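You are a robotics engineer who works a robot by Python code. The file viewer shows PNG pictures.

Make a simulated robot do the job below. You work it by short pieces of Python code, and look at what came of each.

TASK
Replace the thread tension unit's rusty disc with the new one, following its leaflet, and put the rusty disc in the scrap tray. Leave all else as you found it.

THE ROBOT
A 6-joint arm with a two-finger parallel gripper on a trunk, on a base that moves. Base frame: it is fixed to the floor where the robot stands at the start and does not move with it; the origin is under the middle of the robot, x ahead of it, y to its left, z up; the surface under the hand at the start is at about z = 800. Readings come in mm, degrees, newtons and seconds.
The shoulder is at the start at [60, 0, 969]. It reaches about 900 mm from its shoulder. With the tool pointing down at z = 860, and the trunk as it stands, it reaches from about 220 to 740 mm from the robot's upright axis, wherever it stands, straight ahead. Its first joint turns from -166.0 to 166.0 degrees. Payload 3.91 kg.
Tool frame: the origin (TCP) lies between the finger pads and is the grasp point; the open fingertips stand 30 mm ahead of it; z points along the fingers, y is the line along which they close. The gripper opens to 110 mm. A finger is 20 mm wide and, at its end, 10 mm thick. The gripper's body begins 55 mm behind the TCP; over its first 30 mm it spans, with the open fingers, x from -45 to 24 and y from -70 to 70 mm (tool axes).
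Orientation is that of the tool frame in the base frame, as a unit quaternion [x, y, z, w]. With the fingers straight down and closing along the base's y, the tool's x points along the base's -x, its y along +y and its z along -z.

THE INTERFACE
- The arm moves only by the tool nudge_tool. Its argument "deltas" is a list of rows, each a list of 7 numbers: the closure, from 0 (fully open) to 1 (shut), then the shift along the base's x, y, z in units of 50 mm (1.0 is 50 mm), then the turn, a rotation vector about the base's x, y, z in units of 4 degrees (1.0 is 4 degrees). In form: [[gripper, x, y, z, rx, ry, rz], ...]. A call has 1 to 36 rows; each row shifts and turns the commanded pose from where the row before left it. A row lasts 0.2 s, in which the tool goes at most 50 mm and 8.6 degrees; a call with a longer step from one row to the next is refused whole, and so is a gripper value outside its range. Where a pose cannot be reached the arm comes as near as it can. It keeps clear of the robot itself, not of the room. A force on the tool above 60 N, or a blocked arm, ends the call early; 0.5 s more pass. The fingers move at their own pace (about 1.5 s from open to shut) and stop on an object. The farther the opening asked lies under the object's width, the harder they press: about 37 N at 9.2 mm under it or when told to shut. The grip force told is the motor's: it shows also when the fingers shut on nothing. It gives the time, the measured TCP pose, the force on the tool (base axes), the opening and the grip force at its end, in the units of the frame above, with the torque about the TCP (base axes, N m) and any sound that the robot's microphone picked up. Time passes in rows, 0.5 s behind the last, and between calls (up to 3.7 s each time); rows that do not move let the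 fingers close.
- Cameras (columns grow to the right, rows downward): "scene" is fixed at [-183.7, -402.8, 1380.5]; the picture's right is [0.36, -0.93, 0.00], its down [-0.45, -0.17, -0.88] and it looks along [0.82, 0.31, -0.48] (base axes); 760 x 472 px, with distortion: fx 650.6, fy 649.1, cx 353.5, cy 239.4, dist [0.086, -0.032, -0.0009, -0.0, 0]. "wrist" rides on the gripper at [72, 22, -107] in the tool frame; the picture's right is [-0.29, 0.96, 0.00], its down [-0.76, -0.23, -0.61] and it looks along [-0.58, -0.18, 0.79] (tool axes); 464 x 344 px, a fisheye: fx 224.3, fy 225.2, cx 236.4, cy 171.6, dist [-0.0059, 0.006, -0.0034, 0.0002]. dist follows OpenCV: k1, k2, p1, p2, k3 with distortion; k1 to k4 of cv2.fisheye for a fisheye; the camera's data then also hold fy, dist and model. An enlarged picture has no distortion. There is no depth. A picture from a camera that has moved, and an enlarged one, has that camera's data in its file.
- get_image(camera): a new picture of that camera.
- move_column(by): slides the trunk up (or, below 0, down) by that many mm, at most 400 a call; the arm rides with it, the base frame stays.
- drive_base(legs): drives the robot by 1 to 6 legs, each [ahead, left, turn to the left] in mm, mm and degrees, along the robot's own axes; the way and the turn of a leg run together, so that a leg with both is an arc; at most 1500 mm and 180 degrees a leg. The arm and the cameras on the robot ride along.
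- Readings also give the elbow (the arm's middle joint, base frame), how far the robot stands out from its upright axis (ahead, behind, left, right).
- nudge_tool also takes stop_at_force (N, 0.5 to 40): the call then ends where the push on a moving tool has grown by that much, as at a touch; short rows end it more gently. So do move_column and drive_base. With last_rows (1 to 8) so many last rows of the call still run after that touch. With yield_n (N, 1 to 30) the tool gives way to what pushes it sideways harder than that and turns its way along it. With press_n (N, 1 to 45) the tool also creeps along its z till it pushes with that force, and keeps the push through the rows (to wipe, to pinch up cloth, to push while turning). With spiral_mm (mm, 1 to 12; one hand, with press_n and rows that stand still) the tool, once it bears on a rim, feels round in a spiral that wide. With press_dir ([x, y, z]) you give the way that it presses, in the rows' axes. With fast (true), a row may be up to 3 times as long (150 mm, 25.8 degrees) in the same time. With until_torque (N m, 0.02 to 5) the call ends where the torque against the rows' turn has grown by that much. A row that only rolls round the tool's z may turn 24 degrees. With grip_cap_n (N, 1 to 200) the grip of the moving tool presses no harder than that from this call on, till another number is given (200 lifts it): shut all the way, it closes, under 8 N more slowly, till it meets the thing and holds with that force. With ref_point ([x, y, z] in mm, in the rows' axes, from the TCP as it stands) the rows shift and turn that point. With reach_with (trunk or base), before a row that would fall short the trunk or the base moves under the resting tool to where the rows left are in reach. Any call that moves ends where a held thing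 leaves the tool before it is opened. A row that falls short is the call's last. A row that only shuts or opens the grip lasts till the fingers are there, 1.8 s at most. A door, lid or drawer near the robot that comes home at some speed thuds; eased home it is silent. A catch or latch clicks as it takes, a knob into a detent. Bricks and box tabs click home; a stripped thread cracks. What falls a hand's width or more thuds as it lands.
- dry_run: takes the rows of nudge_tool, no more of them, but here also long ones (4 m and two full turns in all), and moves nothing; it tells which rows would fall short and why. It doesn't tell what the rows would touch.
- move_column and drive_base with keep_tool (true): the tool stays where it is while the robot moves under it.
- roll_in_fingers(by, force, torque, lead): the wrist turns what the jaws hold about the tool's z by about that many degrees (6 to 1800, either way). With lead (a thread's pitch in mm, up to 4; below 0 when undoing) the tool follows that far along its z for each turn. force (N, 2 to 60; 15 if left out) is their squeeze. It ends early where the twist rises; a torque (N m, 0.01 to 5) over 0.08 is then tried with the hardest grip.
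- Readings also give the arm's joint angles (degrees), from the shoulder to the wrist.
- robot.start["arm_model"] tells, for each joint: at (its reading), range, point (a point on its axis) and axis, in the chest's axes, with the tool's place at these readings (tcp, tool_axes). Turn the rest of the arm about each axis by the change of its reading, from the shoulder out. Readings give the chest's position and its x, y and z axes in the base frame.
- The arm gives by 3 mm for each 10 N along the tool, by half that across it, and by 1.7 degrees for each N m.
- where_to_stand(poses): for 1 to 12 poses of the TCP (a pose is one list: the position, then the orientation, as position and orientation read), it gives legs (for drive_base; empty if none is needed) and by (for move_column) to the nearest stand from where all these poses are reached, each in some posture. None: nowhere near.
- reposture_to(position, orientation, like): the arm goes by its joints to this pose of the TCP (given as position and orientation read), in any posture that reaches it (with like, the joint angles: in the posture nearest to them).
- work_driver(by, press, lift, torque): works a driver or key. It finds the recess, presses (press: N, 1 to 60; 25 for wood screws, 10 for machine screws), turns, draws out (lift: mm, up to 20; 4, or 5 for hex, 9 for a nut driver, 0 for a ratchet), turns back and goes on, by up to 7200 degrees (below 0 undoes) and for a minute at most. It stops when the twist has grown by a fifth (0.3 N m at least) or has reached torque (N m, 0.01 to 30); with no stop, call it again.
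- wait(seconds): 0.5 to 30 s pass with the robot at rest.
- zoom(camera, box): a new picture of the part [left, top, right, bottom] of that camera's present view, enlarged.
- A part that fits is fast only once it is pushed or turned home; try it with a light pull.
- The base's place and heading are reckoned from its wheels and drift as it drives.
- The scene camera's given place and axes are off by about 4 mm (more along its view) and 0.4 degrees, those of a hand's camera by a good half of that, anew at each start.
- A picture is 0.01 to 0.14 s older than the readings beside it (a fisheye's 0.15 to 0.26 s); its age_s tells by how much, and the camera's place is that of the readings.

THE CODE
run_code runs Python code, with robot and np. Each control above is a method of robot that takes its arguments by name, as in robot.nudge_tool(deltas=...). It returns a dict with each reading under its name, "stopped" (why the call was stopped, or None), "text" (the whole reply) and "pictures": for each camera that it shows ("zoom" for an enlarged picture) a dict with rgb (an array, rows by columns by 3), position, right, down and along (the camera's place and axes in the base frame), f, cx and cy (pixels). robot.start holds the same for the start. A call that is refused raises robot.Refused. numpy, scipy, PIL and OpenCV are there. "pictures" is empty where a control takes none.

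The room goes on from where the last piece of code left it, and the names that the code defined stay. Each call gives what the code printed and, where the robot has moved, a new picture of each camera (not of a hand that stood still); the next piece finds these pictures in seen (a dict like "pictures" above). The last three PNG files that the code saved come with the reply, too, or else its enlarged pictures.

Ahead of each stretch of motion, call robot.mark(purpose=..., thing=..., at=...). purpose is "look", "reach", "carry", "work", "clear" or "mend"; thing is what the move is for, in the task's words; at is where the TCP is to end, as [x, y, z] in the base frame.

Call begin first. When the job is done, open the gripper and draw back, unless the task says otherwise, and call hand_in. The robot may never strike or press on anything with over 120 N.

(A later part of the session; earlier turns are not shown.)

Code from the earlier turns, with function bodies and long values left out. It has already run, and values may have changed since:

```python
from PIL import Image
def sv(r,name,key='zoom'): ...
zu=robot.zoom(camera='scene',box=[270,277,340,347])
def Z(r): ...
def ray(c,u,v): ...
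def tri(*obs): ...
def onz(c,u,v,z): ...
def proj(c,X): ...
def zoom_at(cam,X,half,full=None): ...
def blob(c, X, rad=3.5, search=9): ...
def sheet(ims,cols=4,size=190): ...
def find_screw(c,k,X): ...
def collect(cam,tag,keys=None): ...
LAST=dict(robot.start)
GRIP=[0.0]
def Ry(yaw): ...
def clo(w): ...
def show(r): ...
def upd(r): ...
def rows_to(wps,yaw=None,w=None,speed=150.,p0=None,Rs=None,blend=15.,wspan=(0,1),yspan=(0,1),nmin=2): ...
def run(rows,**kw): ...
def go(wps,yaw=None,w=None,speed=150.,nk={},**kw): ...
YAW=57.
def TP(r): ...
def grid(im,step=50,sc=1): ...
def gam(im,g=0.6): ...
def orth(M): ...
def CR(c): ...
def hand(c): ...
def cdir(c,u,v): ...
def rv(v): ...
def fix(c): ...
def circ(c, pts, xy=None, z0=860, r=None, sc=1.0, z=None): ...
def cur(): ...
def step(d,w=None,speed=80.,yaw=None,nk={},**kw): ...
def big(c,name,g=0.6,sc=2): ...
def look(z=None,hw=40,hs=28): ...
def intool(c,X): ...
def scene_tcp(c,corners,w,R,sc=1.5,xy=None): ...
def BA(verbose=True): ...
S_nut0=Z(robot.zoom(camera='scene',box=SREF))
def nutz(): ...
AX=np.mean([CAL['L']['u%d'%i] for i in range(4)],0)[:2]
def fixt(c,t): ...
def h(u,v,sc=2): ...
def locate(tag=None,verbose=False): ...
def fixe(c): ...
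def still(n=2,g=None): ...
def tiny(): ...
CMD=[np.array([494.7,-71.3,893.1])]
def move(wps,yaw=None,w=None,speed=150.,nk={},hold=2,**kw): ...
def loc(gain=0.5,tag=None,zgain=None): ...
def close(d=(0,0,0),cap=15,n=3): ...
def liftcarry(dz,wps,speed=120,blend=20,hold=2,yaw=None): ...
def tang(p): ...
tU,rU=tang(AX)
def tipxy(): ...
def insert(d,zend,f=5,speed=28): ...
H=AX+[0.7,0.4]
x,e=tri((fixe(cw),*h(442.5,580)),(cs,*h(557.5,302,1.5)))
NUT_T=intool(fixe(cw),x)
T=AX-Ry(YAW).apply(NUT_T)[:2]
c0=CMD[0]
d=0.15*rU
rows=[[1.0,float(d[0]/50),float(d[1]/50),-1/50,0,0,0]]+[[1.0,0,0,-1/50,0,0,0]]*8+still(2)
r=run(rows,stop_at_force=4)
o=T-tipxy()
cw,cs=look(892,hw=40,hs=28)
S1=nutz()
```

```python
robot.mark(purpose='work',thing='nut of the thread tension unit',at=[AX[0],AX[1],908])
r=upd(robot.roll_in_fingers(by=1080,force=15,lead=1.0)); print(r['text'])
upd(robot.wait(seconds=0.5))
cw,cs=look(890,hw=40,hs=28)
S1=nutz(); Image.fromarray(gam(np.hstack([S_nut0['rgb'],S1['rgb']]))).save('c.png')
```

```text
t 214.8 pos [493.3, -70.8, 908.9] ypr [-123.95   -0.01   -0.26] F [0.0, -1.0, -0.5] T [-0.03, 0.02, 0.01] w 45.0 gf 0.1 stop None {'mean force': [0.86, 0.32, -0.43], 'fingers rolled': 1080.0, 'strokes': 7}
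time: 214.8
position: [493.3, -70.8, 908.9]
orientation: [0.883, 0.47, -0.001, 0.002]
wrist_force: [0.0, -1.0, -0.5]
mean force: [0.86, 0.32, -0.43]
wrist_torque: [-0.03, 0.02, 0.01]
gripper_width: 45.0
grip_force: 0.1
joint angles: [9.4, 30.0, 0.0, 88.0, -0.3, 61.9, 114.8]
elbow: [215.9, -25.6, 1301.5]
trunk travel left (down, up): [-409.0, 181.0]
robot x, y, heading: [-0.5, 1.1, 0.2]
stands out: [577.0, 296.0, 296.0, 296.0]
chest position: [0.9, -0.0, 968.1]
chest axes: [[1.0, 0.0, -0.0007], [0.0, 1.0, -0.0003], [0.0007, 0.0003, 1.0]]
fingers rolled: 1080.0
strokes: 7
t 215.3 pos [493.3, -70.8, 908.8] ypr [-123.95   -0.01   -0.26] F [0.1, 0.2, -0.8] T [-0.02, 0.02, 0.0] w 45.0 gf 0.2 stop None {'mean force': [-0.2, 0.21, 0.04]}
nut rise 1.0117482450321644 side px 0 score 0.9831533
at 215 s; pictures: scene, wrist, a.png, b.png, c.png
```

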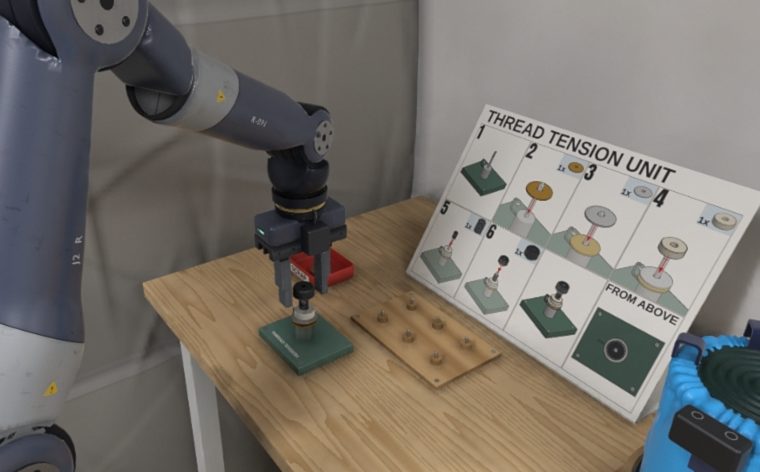

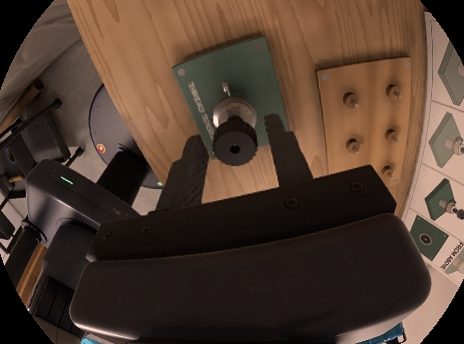

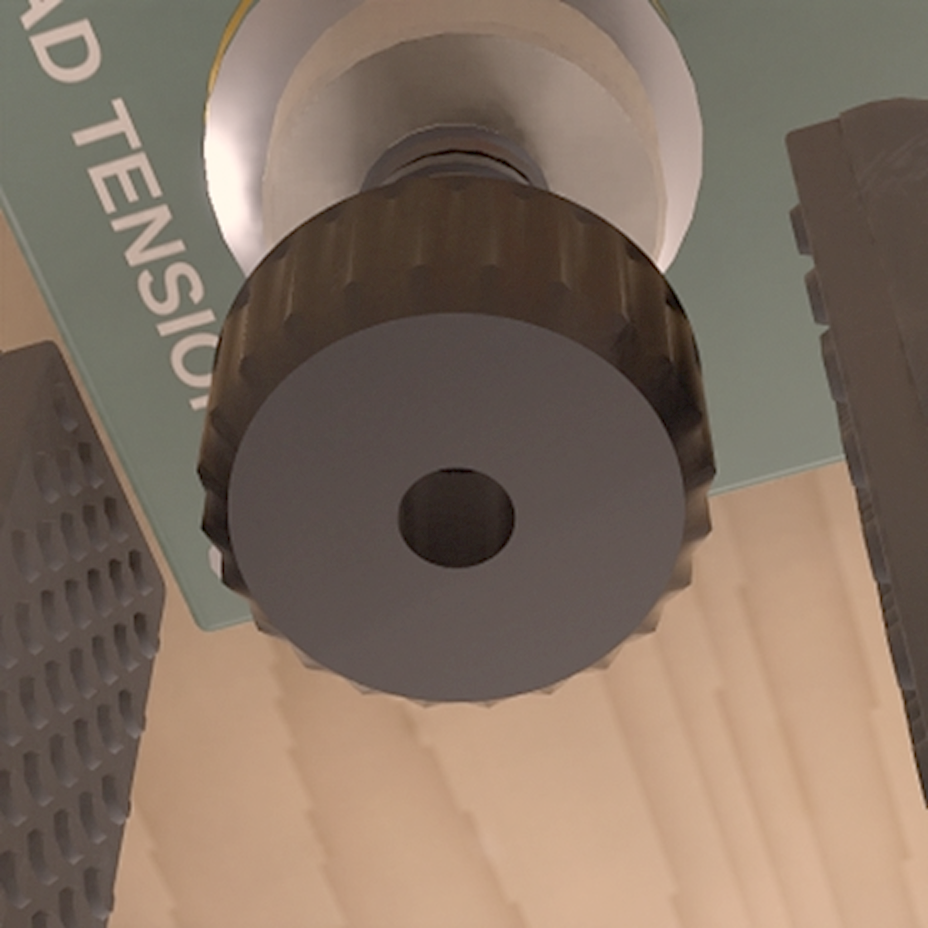

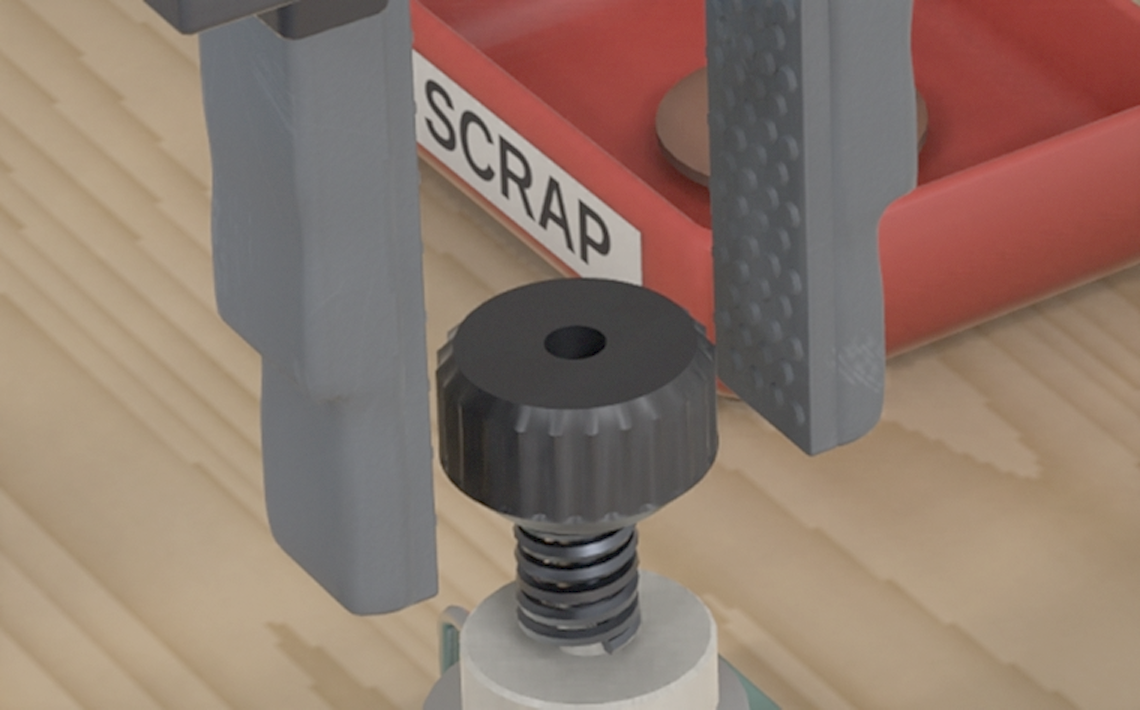

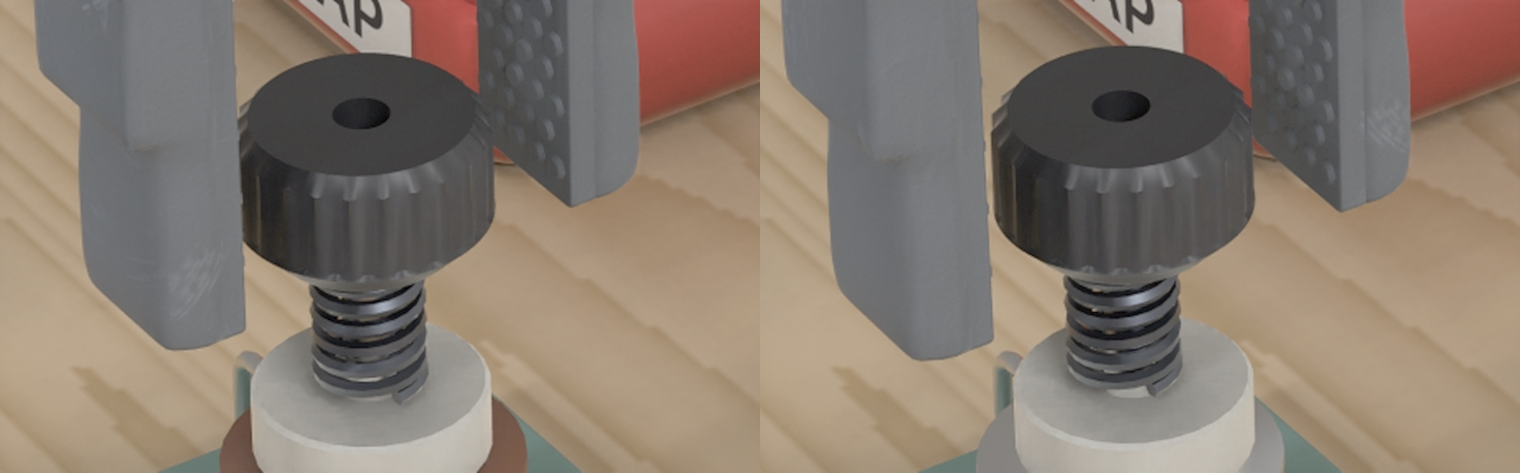

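```python
r=upd(robot.roll_in_fingers(by=380,force=15,lead=1.0)); print(r['text'])
upd(robot.wait(seconds=0.5))
cw,cs=look(890,hw=40,hs=28)
S1=nutz(); Image.fromarray(gam(np.hstack([S_nut0['rgb'],S1['rgb']]))).save('c.png')
```

```text
t 232.4 pos [492.9, -72.5, 907.9] ypr [-143.64    0.29   -0.22] F [0.4, 0.0, -0.3] T [0.01, 0.0, -0.02] w 45.2 gf 0.0 stop None {'mean force': [-0.17, -0.03, -0.36], 'fingers rolled': 380.0, 'strokes': 3}
time: 232.4
position: [492.9, -72.5, 907.9]
orientation: [0.95, 0.312, -0.003, 0.001]
wrist_force: [0.4, 0.0, -0.3]
mean force: [-0.17, -0.03, -0.36]
wrist_torque: [0.01, 0.0, -0.02]
gripper_width: 45.2
grip_force: 0.0
joint angles: [9.4, 30.3, 0.0, 87.8, -0.3, 62.3, 134.5]
elbow: [217.5, -25.2, 1300.1]
trunk travel left (down, up): [-409.0, 181.0]
robot x, y, heading: [-0.5, 1.1, 0.2]
stands out: [590.0, 296.0, 296.0, 296.0]
chest position: [0.9, -0.0, 968.0]
chest axes: [[1.0, 0.0, -0.0007], [0.0, 1.0, -0.0003], [0.0007, 0.0003, 1.0]]
fingers rolled: 380.0
strokes: 3
t 232.9 pos [492.8, -72.5, 907.8] ypr [-143.64    0.4    -0.25] F [-0.3, 0.3, 0.0] T [-0.03, -0.01, 0.02] w 45.2 gf 0.0 stop None {'mean force': [0.14, 0.18, 0.04]}
nut rise -0.02453319712906525 side px 0 score 0.98163295
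at 233 s; pictures: scene, wrist, a.png, b.png, c.png
```

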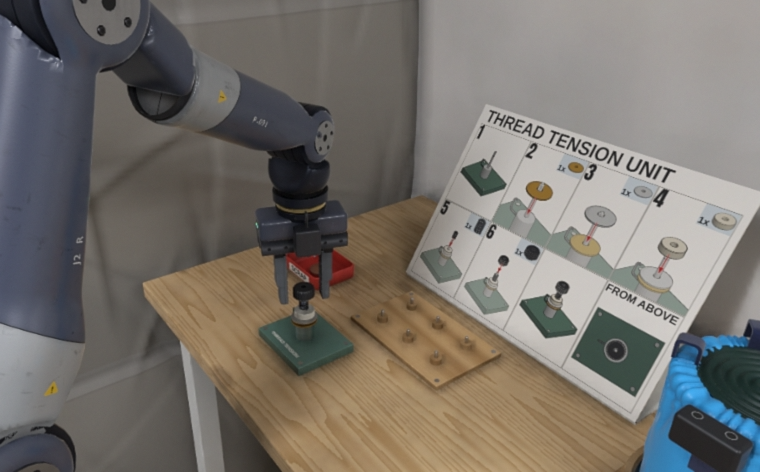

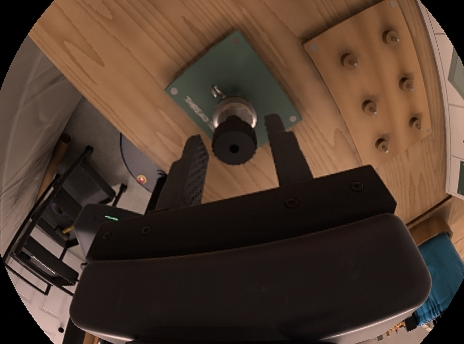

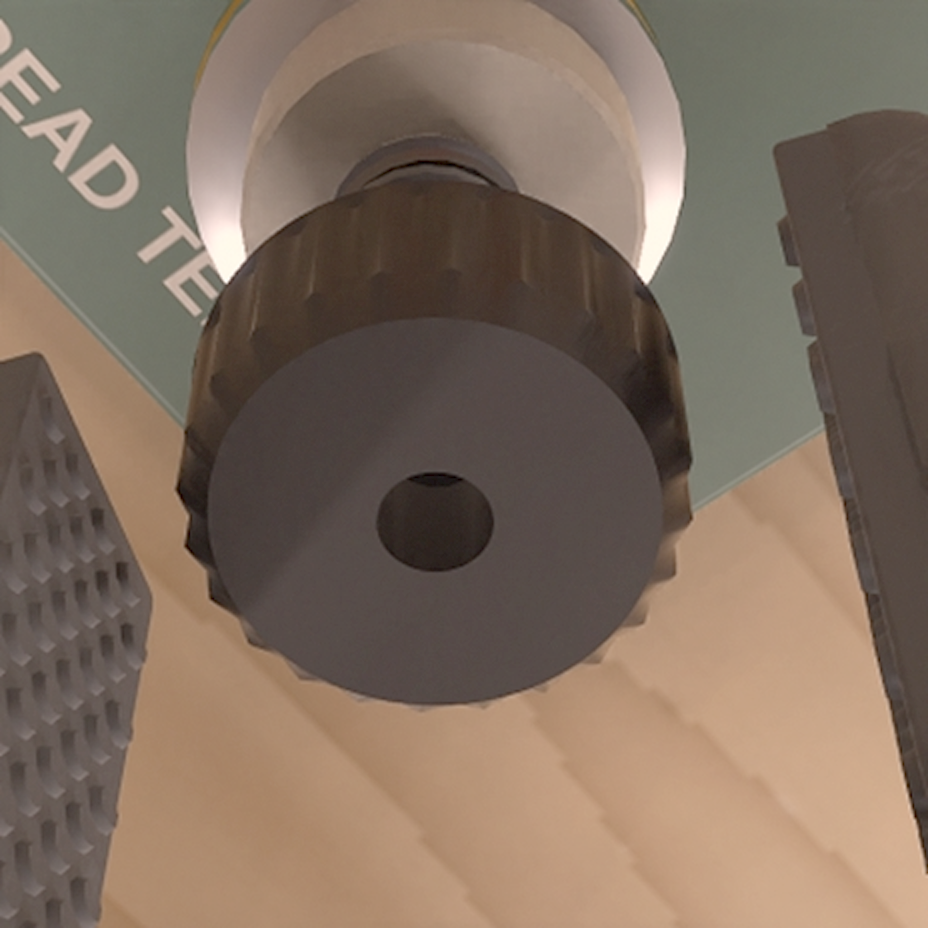

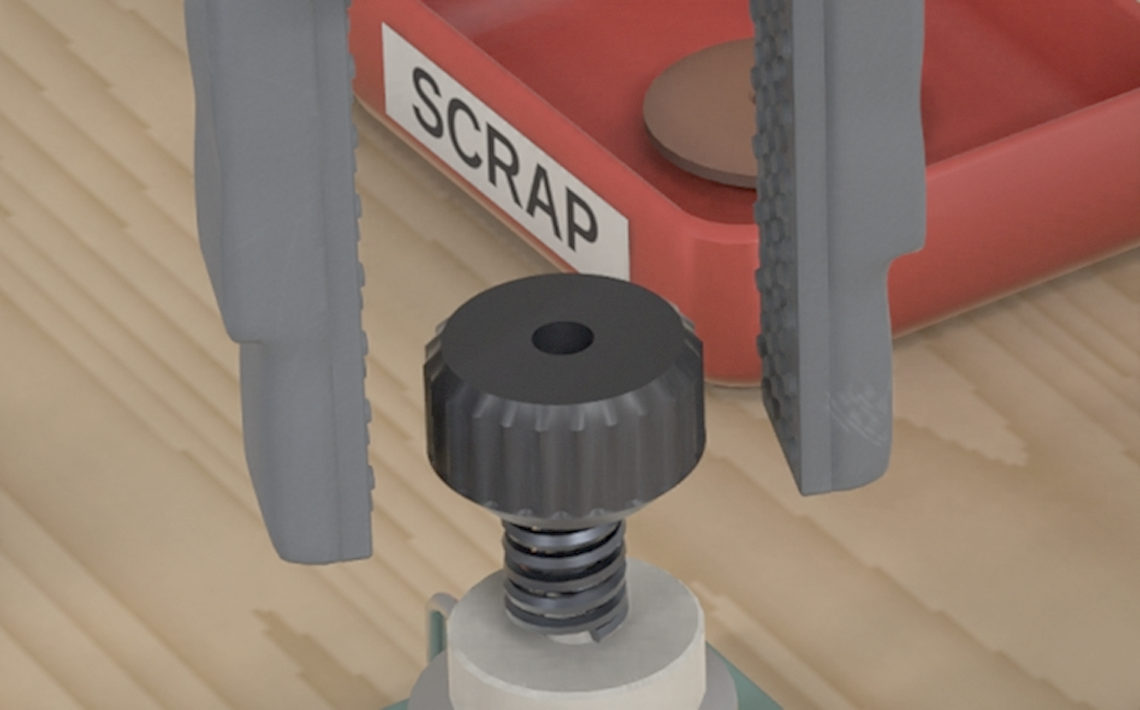

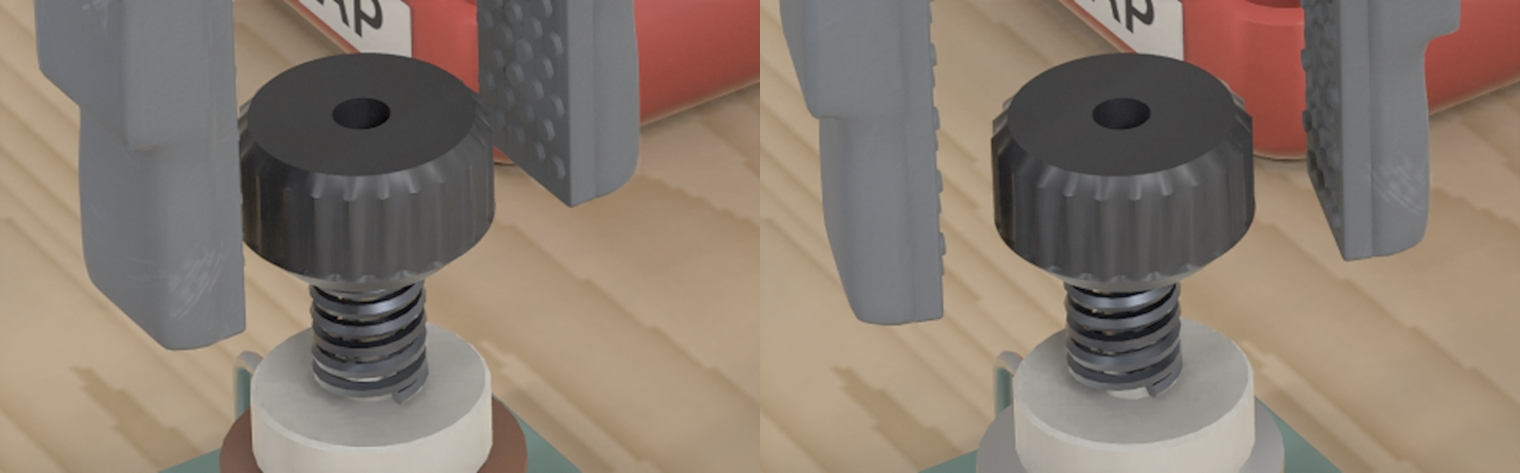

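```python
GRIP[0]=clo(45); CMD[0]=c0=np.array(LAST['position'],float)
robot.mark(purpose='clear',thing='thread tension unit',at=[470,-50,1060])
r=move([[c0[0],c0[1],980],[470,-50,1060]],w=110,speed=160,blend=30)
A=Z(robot.zoom(camera='scene',box=[270,277,340,347])); Image.fromarray(np.hstack([Z(zu)['rgb'][:,150:600],A['rgb'][:,150:600]])).save('a.png')
B=Z(robot.zoom(camera='scene',box=[245,230,510,395])); Image.fromarray(B['rgb']).save('b.png')
C=Z(robot.zoom(camera='scene',box=[505,265,690,410])); Image.fromarray(C['rgb']).save('c.png')
```

```text
t 235.0 pos [470.7, -49.7, 1061.2] ypr [-143.74    0.62   -0.32] F [0.2, 0.3, -0.6] T [0.03, 0.02, 0.03] w 110.0 gf 0.0 stop None {'mean force': [0.24, 0.08, -0.2], "joints allow a turn about the tool's z of": [30.0, -310.0]}
at 235 s; pictures: scene, wrist, a.png, b.png, c.png
```

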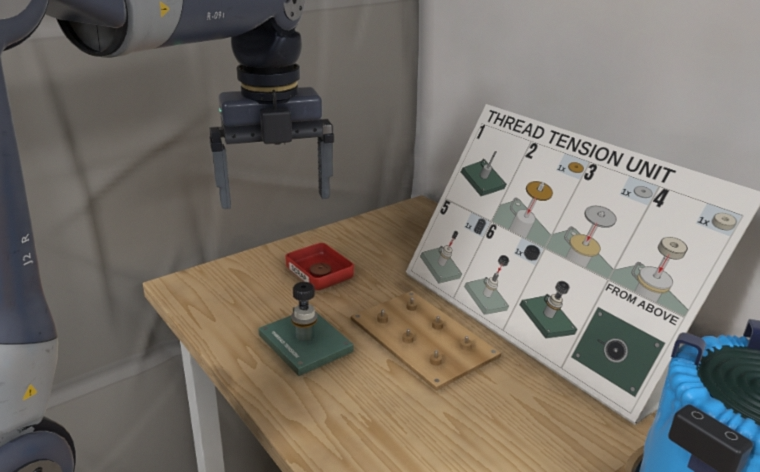

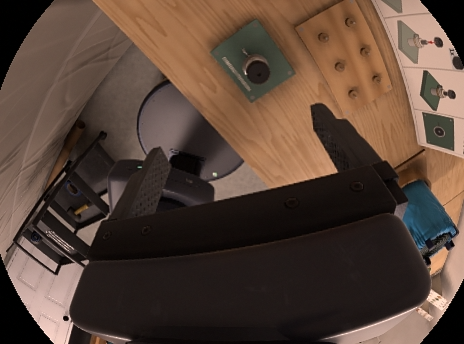

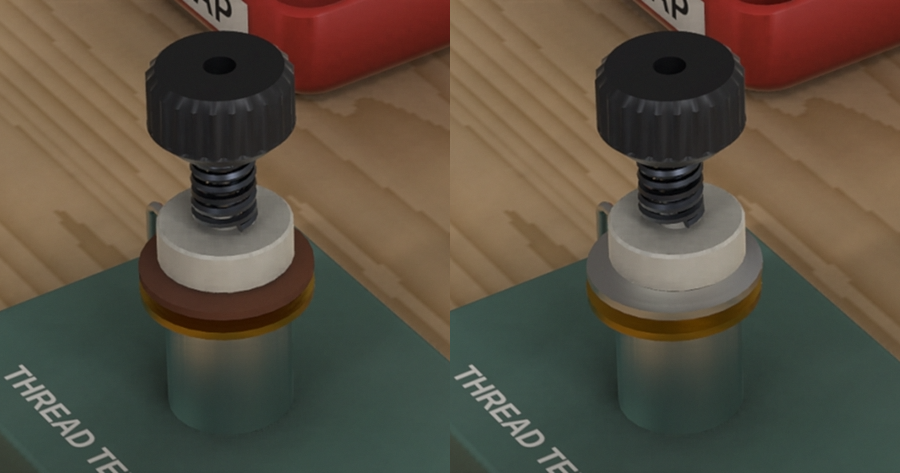

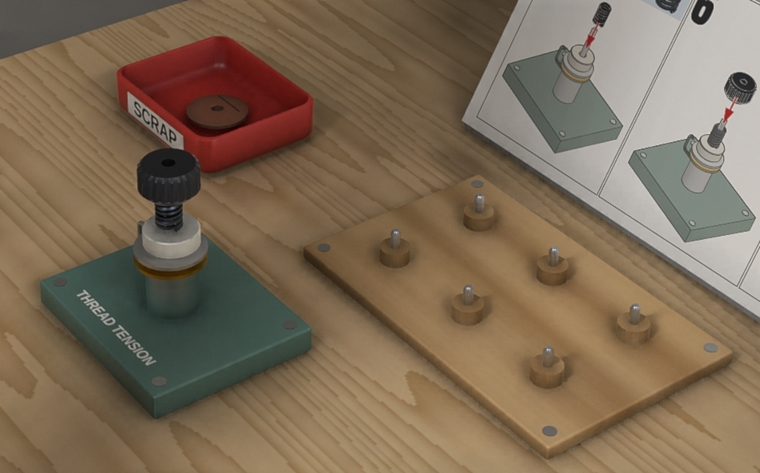

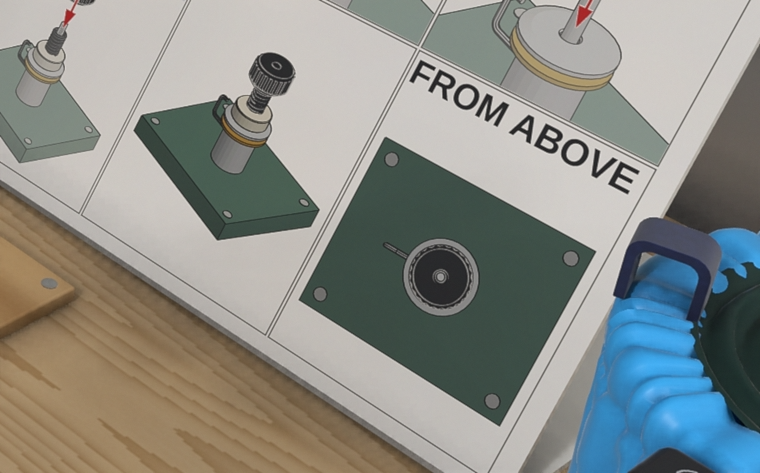

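Request:
hand_in()

```text
Handed in.
```

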